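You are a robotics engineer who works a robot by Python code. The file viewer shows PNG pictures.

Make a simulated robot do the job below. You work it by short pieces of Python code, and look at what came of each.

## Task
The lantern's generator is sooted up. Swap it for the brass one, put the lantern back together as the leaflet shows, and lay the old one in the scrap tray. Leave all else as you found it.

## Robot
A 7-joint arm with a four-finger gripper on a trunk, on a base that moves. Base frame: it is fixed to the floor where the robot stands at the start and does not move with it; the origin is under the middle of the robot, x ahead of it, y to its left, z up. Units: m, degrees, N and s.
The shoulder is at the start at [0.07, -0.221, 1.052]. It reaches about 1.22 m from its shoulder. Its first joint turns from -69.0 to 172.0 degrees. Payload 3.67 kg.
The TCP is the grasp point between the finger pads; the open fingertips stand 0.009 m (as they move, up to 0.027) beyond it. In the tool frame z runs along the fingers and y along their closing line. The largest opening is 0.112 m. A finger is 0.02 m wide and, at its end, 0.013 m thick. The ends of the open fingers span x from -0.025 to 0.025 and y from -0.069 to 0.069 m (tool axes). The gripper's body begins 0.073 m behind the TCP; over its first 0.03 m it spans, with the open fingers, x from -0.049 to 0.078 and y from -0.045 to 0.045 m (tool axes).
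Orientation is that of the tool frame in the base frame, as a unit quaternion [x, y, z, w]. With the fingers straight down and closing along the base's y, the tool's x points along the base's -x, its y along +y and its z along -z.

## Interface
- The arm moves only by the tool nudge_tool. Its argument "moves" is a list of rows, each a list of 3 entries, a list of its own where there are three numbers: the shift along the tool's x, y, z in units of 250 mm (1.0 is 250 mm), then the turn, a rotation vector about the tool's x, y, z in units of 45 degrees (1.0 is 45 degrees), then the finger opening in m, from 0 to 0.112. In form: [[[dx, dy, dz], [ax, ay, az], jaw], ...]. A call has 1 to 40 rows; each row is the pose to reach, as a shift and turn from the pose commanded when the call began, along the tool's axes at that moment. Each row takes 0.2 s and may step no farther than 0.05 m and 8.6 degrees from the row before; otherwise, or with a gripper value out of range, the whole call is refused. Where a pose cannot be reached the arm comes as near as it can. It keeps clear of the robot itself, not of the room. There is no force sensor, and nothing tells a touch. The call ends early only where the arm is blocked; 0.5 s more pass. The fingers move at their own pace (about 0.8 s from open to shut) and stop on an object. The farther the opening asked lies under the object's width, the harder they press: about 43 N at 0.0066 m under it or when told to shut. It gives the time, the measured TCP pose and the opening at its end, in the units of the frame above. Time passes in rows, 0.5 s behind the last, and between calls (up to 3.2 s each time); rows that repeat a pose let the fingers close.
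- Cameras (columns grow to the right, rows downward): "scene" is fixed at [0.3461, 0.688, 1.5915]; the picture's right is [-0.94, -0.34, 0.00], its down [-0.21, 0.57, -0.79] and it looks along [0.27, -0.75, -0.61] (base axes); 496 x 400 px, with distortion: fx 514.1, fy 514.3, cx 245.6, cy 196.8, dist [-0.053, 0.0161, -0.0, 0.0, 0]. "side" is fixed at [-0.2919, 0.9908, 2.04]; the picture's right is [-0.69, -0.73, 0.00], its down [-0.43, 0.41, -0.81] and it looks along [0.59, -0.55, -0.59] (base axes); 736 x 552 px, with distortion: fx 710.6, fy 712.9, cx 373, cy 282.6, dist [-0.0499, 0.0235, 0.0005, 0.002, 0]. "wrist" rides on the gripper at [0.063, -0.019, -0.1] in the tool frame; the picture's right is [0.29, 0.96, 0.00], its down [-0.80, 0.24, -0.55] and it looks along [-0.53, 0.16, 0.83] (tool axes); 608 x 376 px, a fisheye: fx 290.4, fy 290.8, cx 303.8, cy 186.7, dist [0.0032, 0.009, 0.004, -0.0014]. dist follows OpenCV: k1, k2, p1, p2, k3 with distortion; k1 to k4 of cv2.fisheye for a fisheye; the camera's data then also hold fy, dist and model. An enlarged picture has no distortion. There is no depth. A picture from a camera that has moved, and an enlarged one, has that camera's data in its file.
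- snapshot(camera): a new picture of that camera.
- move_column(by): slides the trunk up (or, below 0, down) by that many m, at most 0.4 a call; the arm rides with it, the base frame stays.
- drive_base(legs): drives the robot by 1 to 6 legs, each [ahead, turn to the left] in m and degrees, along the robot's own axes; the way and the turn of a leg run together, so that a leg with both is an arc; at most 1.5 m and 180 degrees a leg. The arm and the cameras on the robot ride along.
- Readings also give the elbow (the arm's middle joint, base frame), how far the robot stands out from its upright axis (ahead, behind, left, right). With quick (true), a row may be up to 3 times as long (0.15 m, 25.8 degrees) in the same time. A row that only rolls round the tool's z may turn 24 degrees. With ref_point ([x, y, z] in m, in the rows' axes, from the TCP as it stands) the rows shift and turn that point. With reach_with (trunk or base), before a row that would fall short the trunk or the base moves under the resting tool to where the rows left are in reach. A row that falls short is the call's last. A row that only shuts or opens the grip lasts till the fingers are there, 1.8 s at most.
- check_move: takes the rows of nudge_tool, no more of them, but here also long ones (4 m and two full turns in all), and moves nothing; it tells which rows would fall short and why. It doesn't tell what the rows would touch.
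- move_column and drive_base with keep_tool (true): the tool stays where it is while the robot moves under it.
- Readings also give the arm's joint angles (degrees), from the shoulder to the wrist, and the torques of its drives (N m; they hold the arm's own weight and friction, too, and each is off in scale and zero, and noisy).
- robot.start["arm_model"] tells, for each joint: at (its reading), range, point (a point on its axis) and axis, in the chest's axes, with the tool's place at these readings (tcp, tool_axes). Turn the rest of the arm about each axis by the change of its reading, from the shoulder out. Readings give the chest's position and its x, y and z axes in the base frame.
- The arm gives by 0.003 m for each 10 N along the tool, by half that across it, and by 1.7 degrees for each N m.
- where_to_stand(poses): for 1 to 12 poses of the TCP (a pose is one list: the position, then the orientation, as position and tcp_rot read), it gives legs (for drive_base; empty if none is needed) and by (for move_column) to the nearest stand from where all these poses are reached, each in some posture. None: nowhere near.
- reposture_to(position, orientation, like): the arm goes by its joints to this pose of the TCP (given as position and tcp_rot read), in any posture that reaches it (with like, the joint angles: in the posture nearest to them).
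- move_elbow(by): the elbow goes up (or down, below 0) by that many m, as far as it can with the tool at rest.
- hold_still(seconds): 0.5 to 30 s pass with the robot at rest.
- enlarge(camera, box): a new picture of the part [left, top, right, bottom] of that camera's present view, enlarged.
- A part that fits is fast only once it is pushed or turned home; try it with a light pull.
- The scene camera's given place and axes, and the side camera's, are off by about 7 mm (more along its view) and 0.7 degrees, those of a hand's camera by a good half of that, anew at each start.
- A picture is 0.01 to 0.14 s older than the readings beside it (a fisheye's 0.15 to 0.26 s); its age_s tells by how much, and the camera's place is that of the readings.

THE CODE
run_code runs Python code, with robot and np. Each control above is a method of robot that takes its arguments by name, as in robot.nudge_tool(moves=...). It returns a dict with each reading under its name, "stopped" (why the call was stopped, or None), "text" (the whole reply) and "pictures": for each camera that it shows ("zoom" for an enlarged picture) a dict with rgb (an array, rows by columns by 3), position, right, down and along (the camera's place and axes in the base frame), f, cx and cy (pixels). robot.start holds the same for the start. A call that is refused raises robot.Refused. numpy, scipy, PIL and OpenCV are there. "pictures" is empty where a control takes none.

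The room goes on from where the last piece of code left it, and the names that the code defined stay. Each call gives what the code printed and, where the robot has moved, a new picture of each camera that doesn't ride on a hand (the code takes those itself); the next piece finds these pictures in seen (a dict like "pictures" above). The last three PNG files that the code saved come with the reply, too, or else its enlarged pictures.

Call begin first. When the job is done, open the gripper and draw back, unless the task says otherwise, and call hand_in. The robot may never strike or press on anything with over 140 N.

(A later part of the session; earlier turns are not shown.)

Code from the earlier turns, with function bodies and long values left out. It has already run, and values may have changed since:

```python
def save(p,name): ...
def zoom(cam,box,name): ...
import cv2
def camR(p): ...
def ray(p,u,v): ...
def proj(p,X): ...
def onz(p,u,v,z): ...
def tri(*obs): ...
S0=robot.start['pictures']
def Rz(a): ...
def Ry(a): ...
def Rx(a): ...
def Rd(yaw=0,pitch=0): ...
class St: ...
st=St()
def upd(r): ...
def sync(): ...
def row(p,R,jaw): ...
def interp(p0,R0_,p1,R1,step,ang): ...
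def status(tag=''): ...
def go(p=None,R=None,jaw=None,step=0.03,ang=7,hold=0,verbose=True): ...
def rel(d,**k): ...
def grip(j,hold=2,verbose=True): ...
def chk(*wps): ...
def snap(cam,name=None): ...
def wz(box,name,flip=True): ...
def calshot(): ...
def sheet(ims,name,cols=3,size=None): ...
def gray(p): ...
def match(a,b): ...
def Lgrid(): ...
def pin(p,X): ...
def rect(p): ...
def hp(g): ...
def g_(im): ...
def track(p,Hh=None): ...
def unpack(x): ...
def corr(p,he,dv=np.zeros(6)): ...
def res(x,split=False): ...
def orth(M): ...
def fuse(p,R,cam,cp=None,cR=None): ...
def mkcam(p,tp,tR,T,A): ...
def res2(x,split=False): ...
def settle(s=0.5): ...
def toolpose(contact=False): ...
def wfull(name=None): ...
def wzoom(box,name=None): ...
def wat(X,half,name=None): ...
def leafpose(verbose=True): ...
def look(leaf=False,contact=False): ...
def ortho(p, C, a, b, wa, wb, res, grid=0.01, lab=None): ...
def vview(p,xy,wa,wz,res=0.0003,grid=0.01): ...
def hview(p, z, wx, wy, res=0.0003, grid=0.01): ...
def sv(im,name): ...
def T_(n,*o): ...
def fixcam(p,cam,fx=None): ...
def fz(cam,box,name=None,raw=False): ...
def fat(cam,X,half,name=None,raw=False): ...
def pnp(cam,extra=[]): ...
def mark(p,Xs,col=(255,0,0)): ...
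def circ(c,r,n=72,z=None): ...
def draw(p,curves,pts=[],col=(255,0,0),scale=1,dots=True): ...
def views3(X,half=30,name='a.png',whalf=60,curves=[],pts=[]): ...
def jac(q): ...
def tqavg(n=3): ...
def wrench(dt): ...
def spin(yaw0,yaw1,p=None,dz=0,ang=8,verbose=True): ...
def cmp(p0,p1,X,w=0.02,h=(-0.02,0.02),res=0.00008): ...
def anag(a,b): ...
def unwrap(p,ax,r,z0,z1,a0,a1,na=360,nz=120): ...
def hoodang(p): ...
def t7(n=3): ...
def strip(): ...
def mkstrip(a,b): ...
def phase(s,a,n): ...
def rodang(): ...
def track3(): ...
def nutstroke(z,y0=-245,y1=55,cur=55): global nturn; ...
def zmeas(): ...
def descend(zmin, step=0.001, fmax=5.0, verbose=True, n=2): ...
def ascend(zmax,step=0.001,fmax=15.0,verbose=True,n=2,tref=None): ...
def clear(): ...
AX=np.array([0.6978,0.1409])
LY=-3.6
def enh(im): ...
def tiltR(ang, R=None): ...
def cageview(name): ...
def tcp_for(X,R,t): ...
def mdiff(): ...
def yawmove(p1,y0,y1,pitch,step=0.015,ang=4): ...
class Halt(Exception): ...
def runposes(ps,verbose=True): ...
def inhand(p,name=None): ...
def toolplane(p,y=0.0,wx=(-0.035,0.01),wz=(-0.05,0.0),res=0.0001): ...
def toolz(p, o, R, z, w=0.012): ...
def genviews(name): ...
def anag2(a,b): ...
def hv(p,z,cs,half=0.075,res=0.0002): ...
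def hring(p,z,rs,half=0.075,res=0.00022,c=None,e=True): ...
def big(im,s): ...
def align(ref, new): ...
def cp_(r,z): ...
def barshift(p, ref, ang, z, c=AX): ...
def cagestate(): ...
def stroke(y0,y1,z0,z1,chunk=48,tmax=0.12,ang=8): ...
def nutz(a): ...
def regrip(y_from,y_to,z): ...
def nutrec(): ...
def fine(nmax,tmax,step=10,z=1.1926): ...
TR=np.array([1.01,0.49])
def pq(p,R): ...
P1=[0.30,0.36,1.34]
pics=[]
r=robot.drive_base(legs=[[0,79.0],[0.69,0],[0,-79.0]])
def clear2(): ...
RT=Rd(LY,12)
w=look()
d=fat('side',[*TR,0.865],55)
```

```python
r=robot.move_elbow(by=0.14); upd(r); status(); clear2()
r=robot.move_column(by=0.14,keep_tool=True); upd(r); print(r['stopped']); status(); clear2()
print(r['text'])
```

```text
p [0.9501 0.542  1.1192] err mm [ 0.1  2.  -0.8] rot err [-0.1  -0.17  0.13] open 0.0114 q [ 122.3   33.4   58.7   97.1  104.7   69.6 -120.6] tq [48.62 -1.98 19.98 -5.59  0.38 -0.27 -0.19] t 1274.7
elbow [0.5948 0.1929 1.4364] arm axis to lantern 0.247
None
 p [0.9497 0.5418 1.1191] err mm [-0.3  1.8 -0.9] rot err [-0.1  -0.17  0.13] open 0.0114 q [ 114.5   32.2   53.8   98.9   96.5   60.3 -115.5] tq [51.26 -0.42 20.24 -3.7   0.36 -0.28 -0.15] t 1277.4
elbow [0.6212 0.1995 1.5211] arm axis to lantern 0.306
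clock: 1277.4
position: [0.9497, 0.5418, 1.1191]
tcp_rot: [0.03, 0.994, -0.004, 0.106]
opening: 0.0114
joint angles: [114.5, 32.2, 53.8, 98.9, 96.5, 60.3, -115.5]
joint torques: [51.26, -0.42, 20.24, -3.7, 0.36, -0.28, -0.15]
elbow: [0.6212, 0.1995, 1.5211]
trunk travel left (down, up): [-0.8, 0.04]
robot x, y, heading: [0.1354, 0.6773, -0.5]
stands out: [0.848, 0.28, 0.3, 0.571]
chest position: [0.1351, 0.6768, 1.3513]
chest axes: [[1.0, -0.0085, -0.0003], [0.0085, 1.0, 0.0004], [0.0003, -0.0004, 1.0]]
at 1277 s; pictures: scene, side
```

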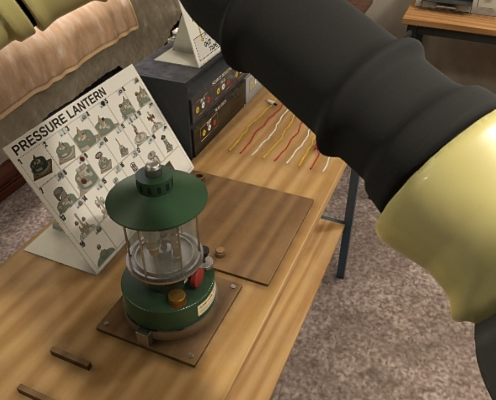

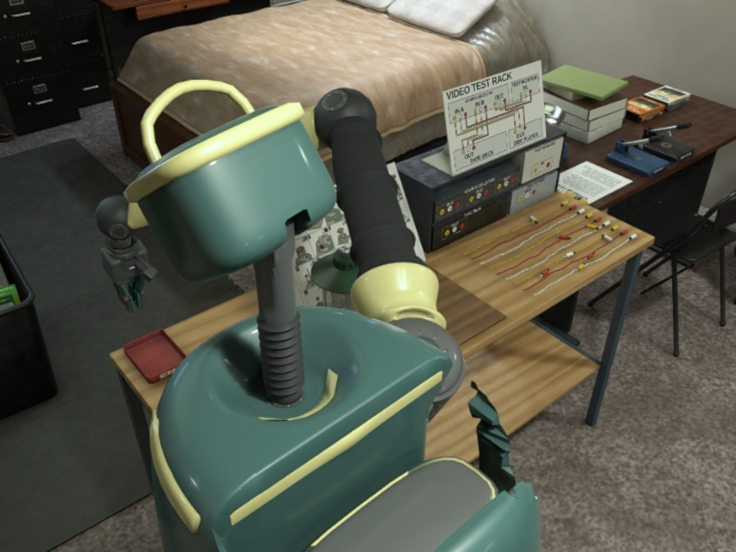

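```python
RT=Rd(LY,10); TT=np.array([0.992,0.4925])
chk(([*TT,1.05],RT),([*TT,0.89],RT))
for z in (1.06,1.01,0.97,0.935):
    go([*TT,z],RT,step=0.025,verbose=False); d=clear2()
    if d<0.16:
        r=robot.move_elbow(by=0.08); upd(r); clear2()
status()
w=look(); sv(big(w['rgb'],1.5),'a.png'); d=fat('side',[*TR,0.89],55,'b.png')
```

```text
every row is in reach
elbow [0.6362 0.1941 1.4754] arm axis to lantern 0.255
elbow [0.6455 0.2001 1.45  ] arm axis to lantern 0.229
elbow [0.6553 0.2083 1.433 ] arm axis to lantern 0.214
elbow [0.6618 0.2126 1.4104] arm axis to lantern 0.195
 p [0.9911 0.4949 0.9351] err mm [-0.9  2.4  0.1] rot err [-0.04  0.02  0.15] open 0.0114 q [ 100.3   30.2   50.1   86.8   92.5   50.8 -121.4] tq [54.6   1.64 18.51 -2.54  0.38 -0.49 -0.08] t 1281.2
at 1282 s; pictures: scene, side, a.png, b.png
```

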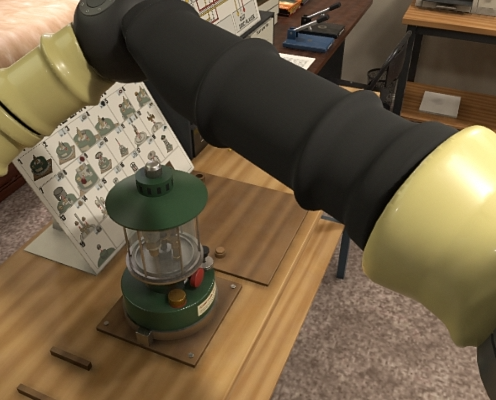

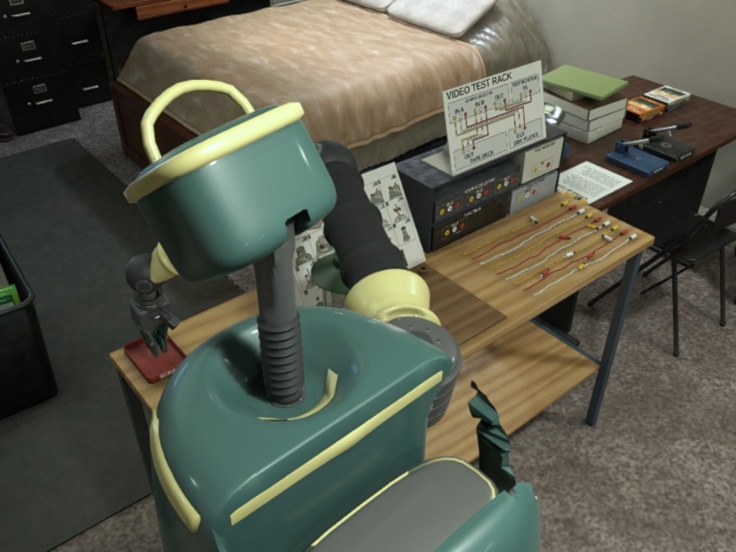

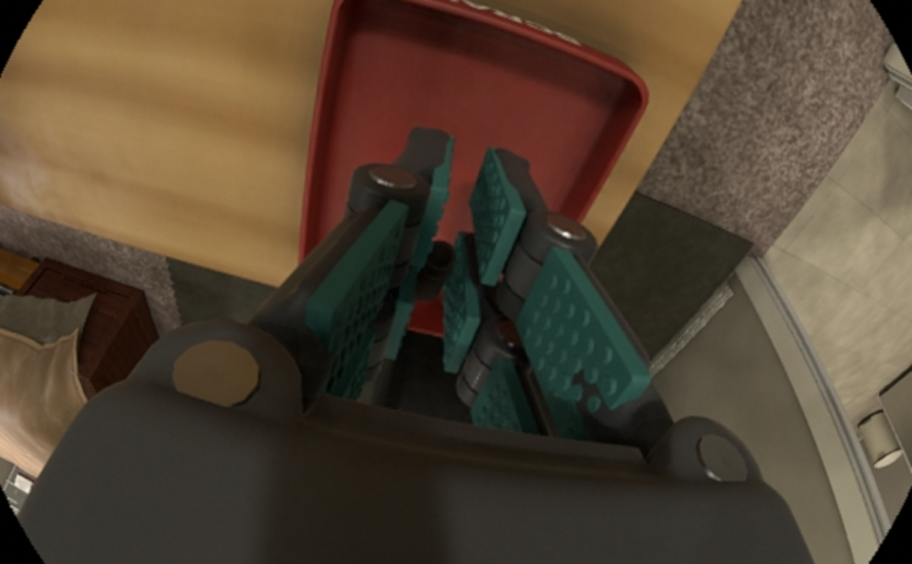

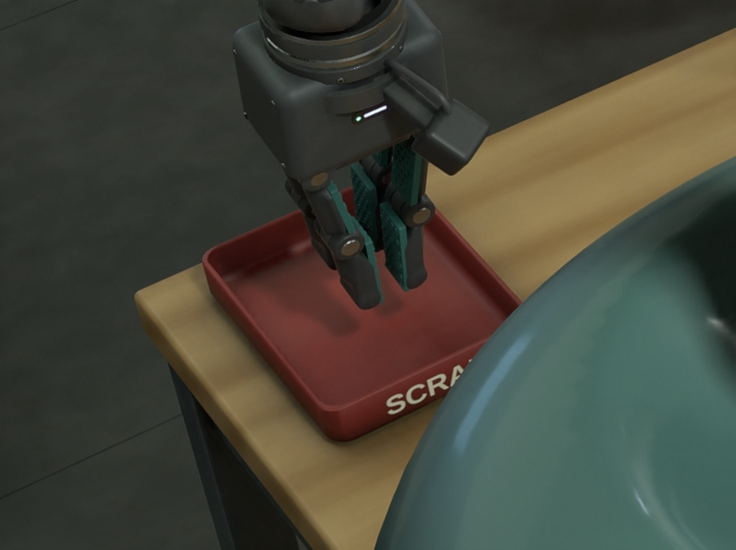

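```python
go([TT[0],TT[1]-0.002,0.903],RT,step=0.008,verbose=False); clear2()
h=descend(0.888,step=0.001,fmax=2.5); clear2()
d=fat('side',[*TR,0.875],30); c=wat(st.tp+st.tR@np.array([-0.015,0,0.02]),80)
sheet([d['rgb'],c['rgb']],'a.png',2)
```

```text
elbow [0.6641 0.2224 1.3956] arm axis to lantern 0.185
contact 902.0:z901.5 F0.6 | 901.0:z900.7 F0.1 | 900.0:z900.3 F0.5 | 899.0:z898.2 F0.7 | 898.0:z897.8 F0.4 | 897.0:z895.6 F0.7 | 896.0:z896.4 F0.5 | 895.0:z896.1 F3.9 [0.9924 0.4915 0.8954]
elbow [0.6637 0.2194 1.3894] arm axis to lantern 0.178
at 1293 s; pictures: scene, side, a.png
```

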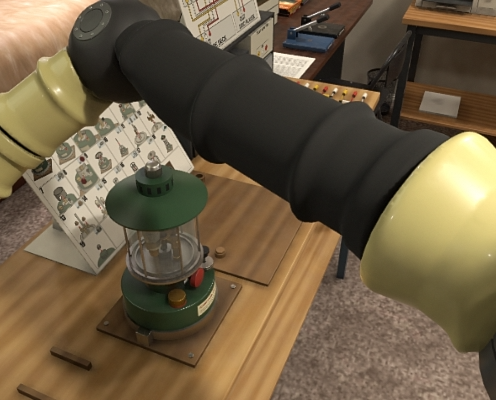

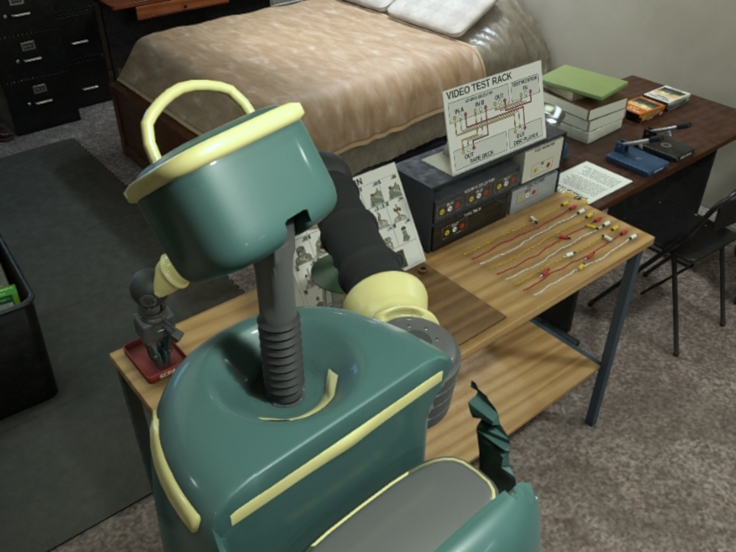

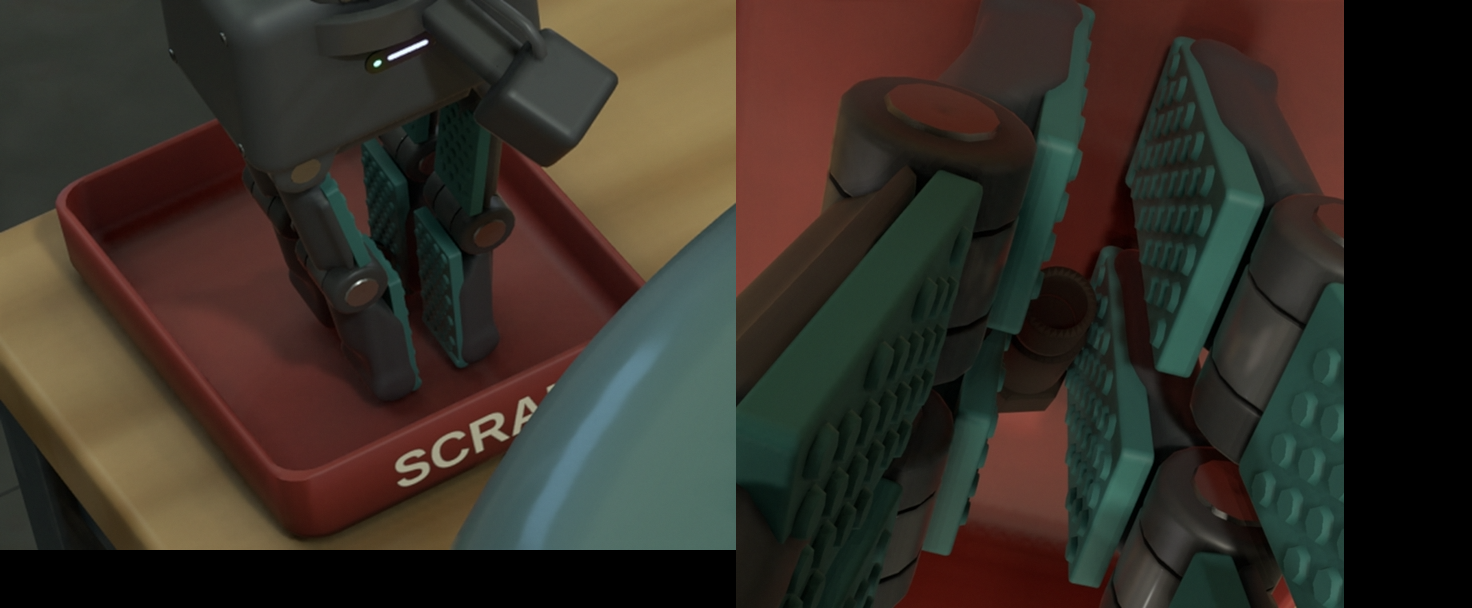

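```python
go([st.cp[0],st.cp[1],0.8962],verbose=False)
grip(0.0145,hold=2,verbose=False); grip(0.022,hold=2,verbose=False); grip(0.04,hold=2,verbose=False)
c0=wat(st.tp+st.tR@np.array([-0.015,0,0.02]),80)
go([st.cp[0],st.cp[1],0.93],step=0.008,verbose=False); clear2()
go([0.995,0.492,0.99],jaw=0.09,step=0.02,hold=2); clear2()
w=look(); c=wat([1.013,0.491,0.865],110)
d=fat('side',[*TR,0.87],32)
sheet([c0['rgb'],c['rgb'],d['rgb']],'a.png',3,size=None) if False else None
sheet([c0['rgb'],c['rgb']],'a.png',2); sv(d['rgb'],'b.png')
```

```text
elbow [0.6603 0.2139 1.4072] arm axis to lantern 0.193
 p [0.996  0.4934 0.9882] err mm [ 1.   1.4 -1.8] rot err [ 0.18 -0.1   0.17] open 0.0905 q [ 104.1   31.4   51.2   88.4   95.1   53.8 -122.8] tq [53.87  0.63 19.84 -3.2   0.48 -0.52 -0.26] t 1299.0
elbow [0.65   0.2051 1.4399] arm axis to lantern 0.22
at 1299 s; pictures: scene, side, a.png, b.png
```

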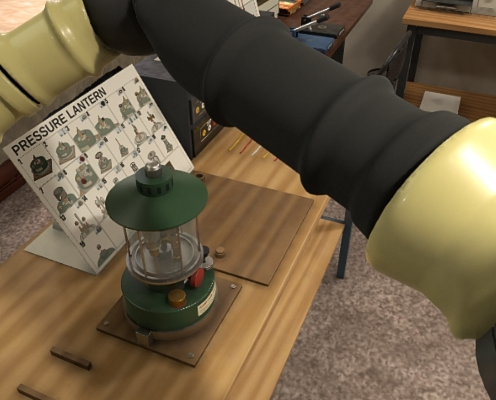

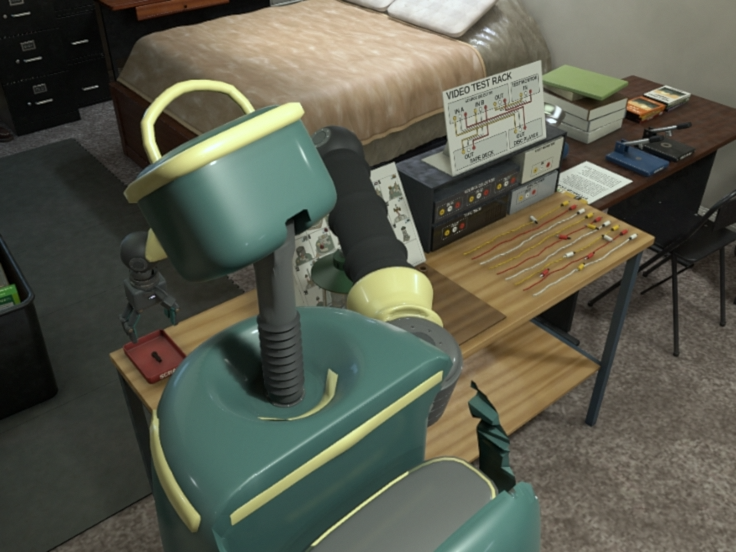

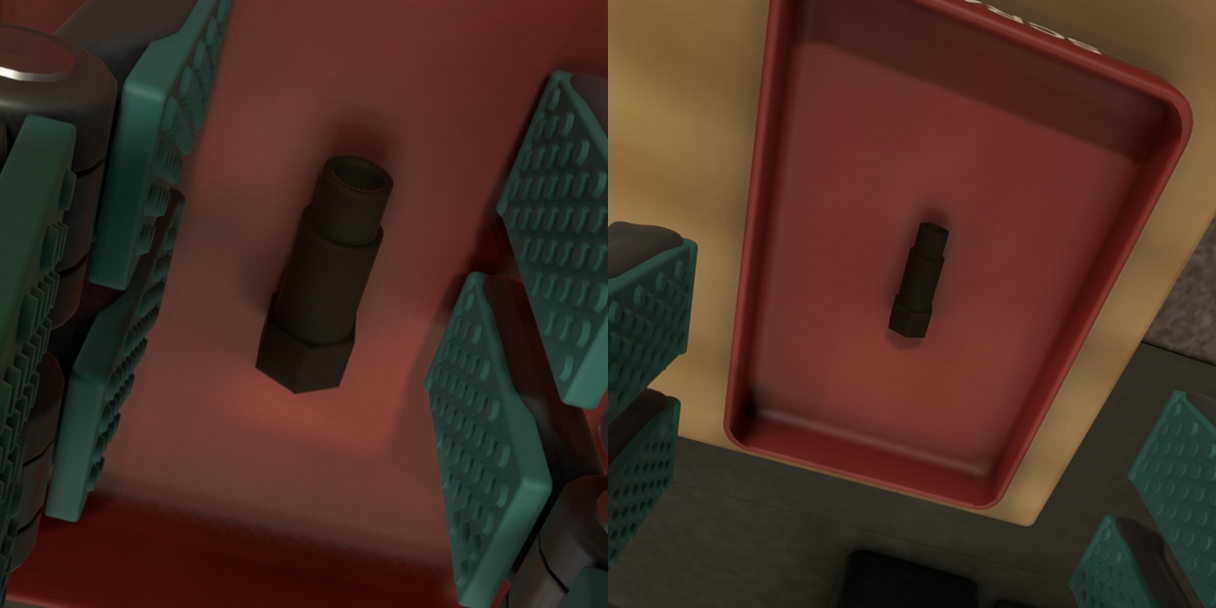

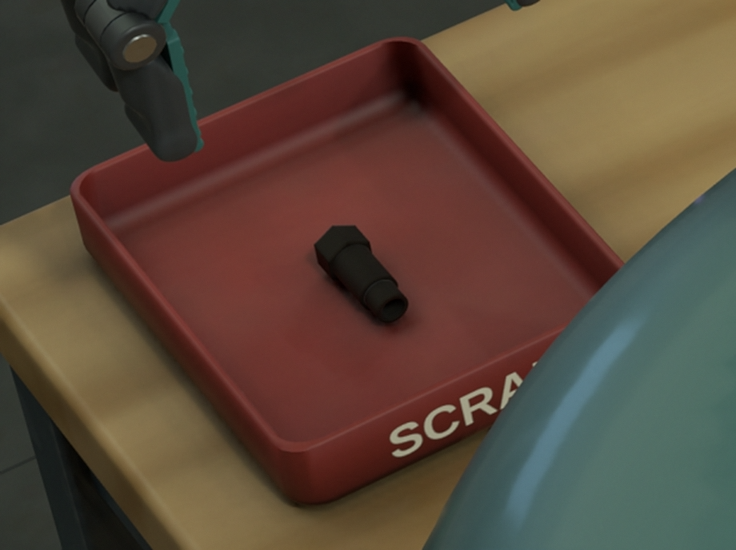

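```python
go([0.97,0.52,1.15],step=0.03,verbose=False); clear2()
go([0.80,0.63,1.35],Rd(0,5),step=0.03,verbose=False); clear2()
go([0.555,0.772,1.48],Rd(0,0),jaw=0.112,step=0.03); clear2()
r=robot.drive_base(legs=[[0,79.5],[-0.69,0],[0,-79.0]]); upd(r); print(r['stopped']); print(r['text']); sync()
```

```text
elbow [0.6202 0.1926 1.526 ] arm axis to lantern 0.313
elbow [0.5587 0.2111 1.6417] arm axis to lantern 0.444
 p [0.5551 0.7743 1.4799] err mm [ 0.1  2.3 -0.1] rot err [0.11 0.   0.  ] open 0.112 q [144.2  21.1  80.7 116.5 140.7  80.5 -93.9] tq [ 30.87   5.9   14.95 -11.6    0.66  -0.34  -0.11] t 1306.8
elbow [0.4985 0.2996 1.7522] arm axis to lantern 0.529
None
clock: 1317.5
position: [0.4276, 0.0943, 1.4789]
tcp_rot: [-0.004, 1.0, 0.0, 0.0]
opening: 0.112
joint angles: [144.2, 21.1, 80.7, 116.6, 140.6, 80.4, -93.8]
joint torques: [31.18, 5.46, 14.57, -11.75, 0.58, -0.12, -0.15]
elbow: [0.3733, -0.3818, 1.7512]
trunk travel left (down, up): [-0.8, 0.04]
robot x, y, heading: [0.0113, -0.0039, 0.2]
stands out: [0.476, 0.28, 0.3, 0.45]
chest position: [0.0084, -0.0049, 1.352]
chest axes: [[1.0, 0.0006, -0.0002], [-0.0006, 1.0, -0.0002], [0.0002, 0.0002, 1.0]]
at 1317 s; pictures: scene, side
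```

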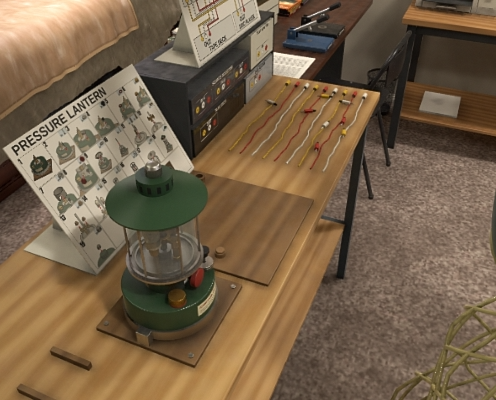

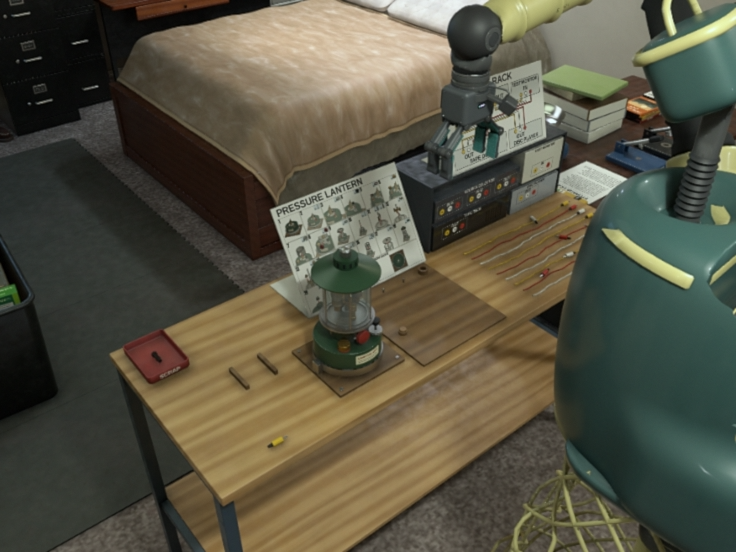

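```python
robot.hold_still(seconds=3)
s_now=robot.snapshot(camera='scene')['pictures']['scene']; d_now=robot.snapshot(camera='side')['pictures']['side']
def an2(a,b):
    ga,gb=gray(a).astype(float),gray(b).astype(float)
    ga/=cv2.GaussianBlur(ga,(0,0),8)+5; gb/=cv2.GaussianBlur(gb,(0,0),8)+5
    return np.clip(np.dstack([ga,gb,gb])*140,0,255).astype('uint8')
sv(big(an2(S0['scene'],s_now),2.6),'a.png'); sv(big(an2(S0['side'],d_now)[120:500,90:660],3),'b.png')
a=fat('scene',[*AX,1.06],62); b=fat('side',[*AX,1.06],48)
sheet([big(a['rgb'],1.9),big(b['rgb'],1.34)],'c.png',2)
```

```text
at 1320 s; pictures: scene, side, a.png, b.png, c.png
```

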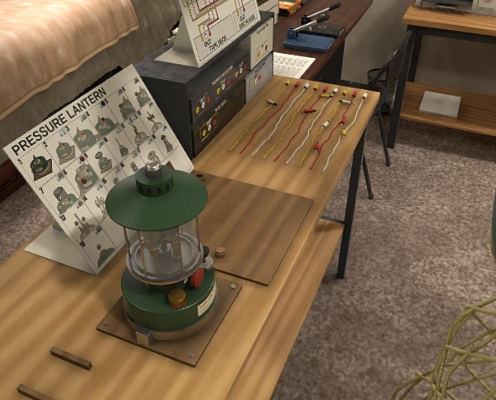

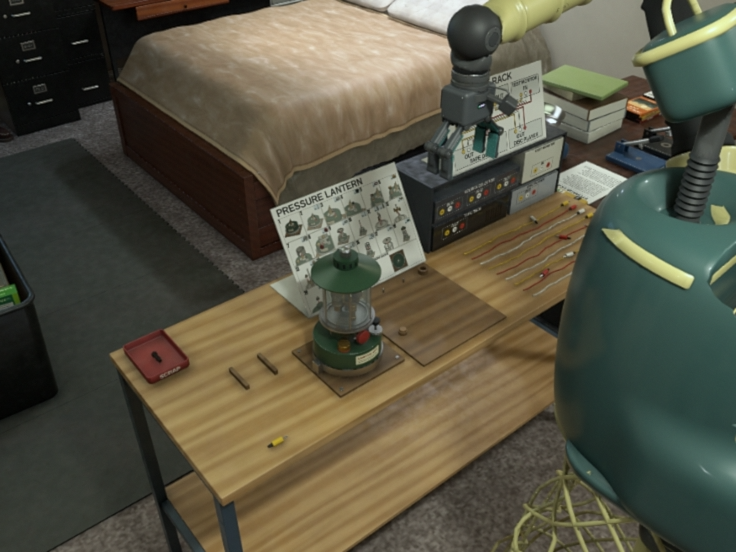

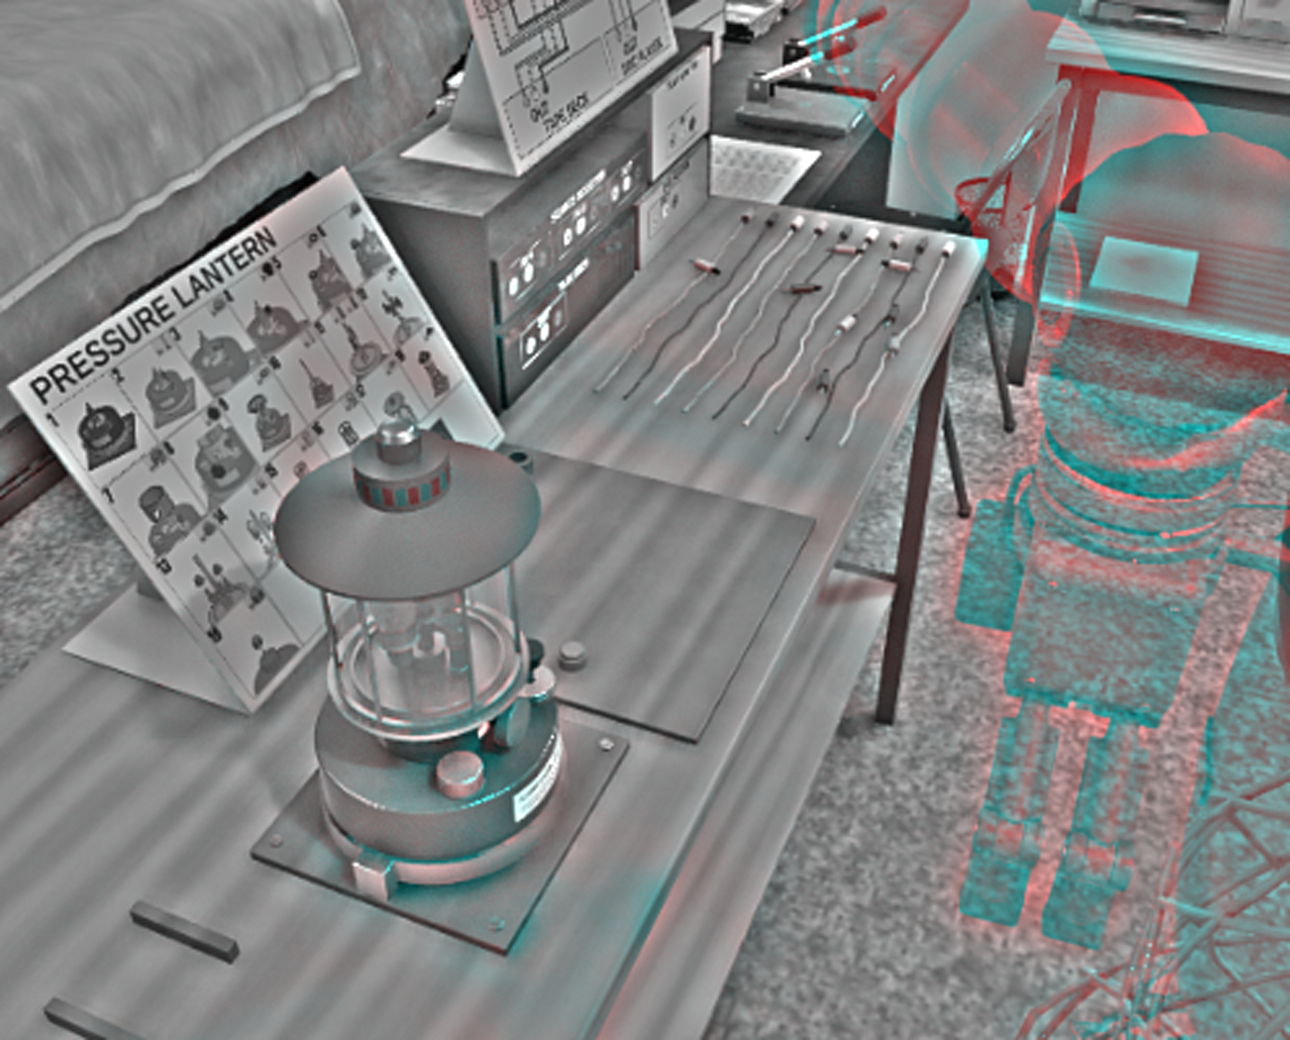

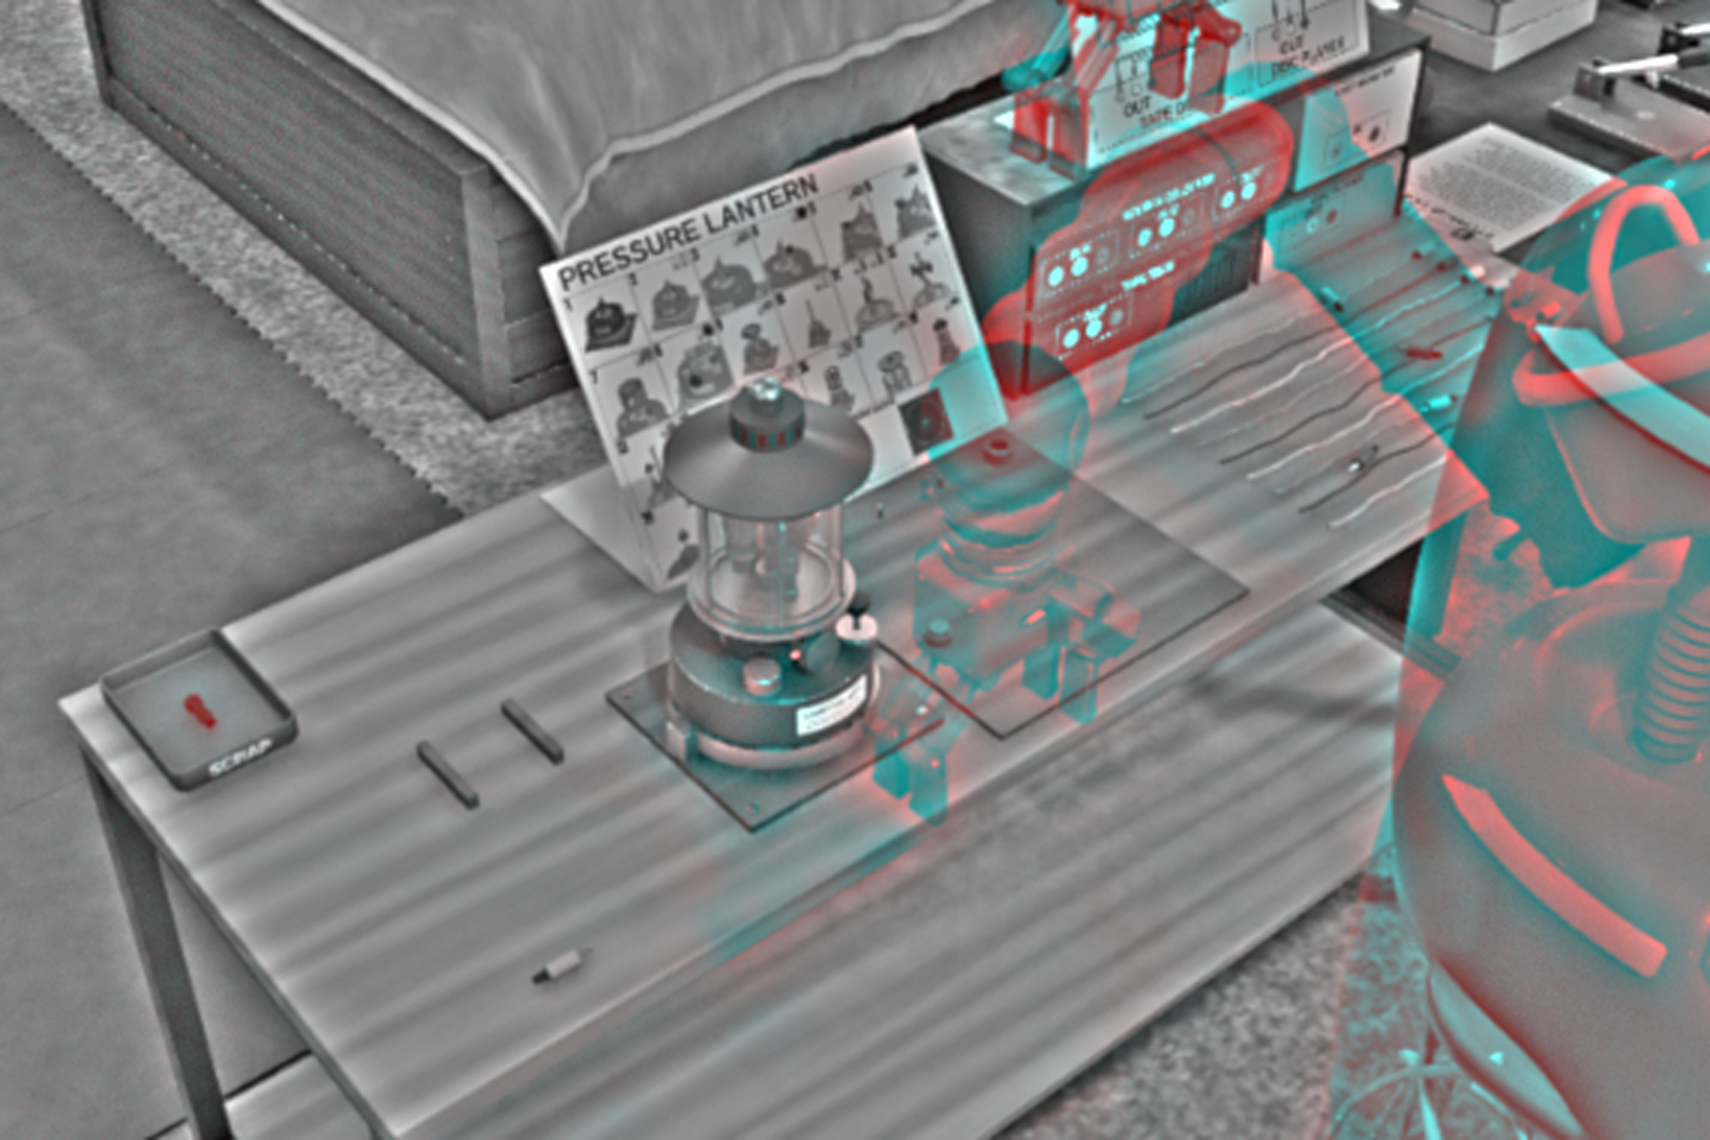

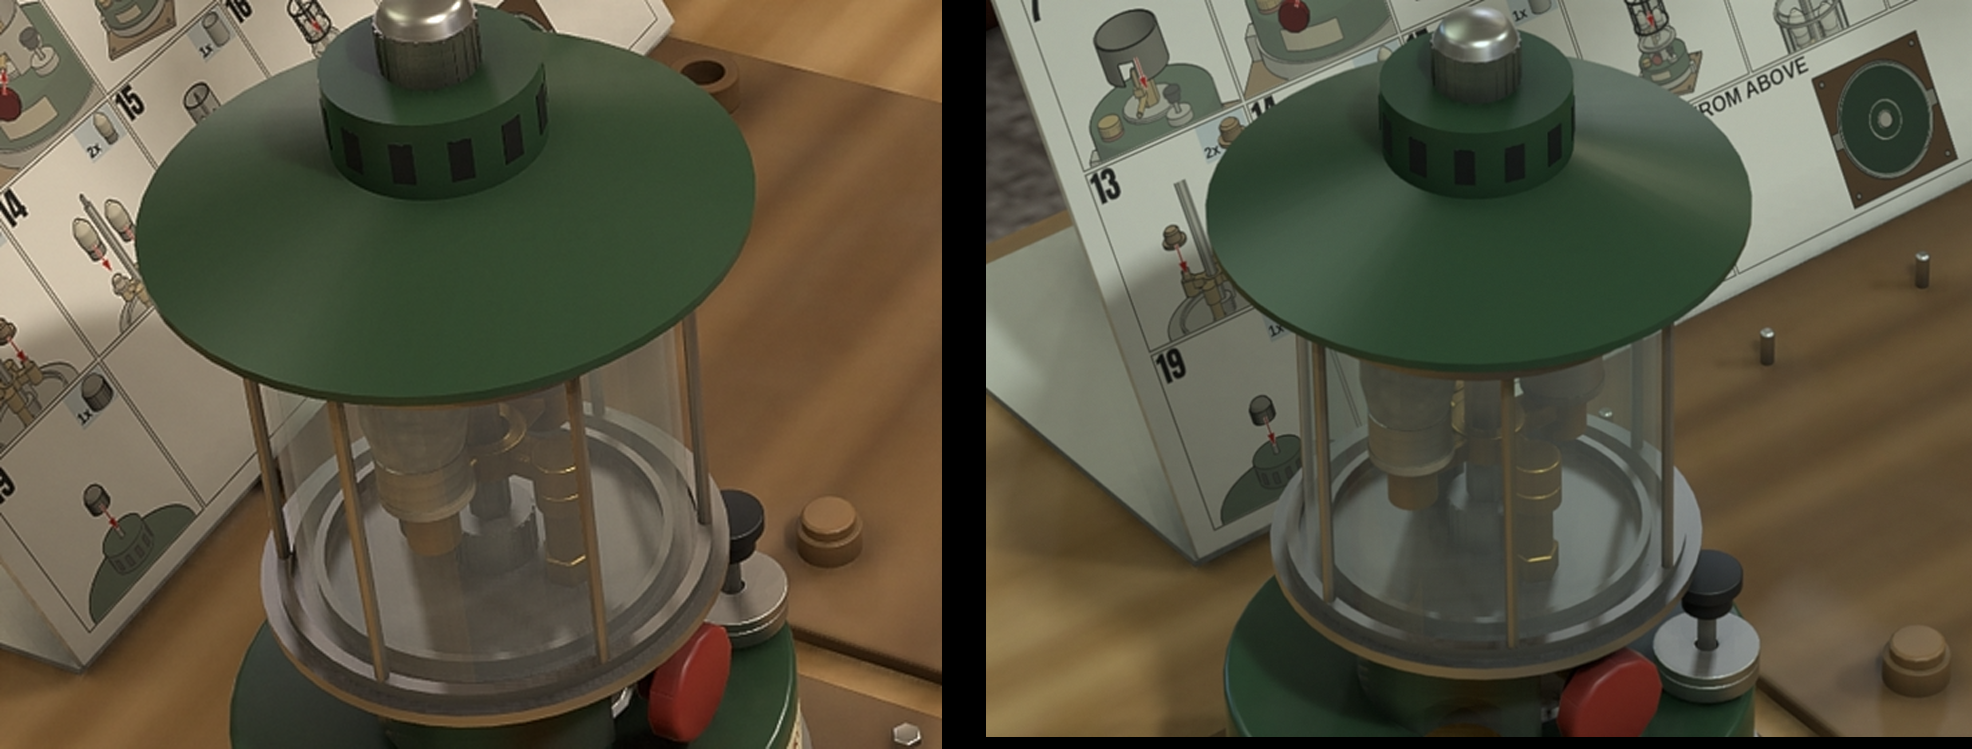

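Request:
hand_in()

```text
Handed in.
```

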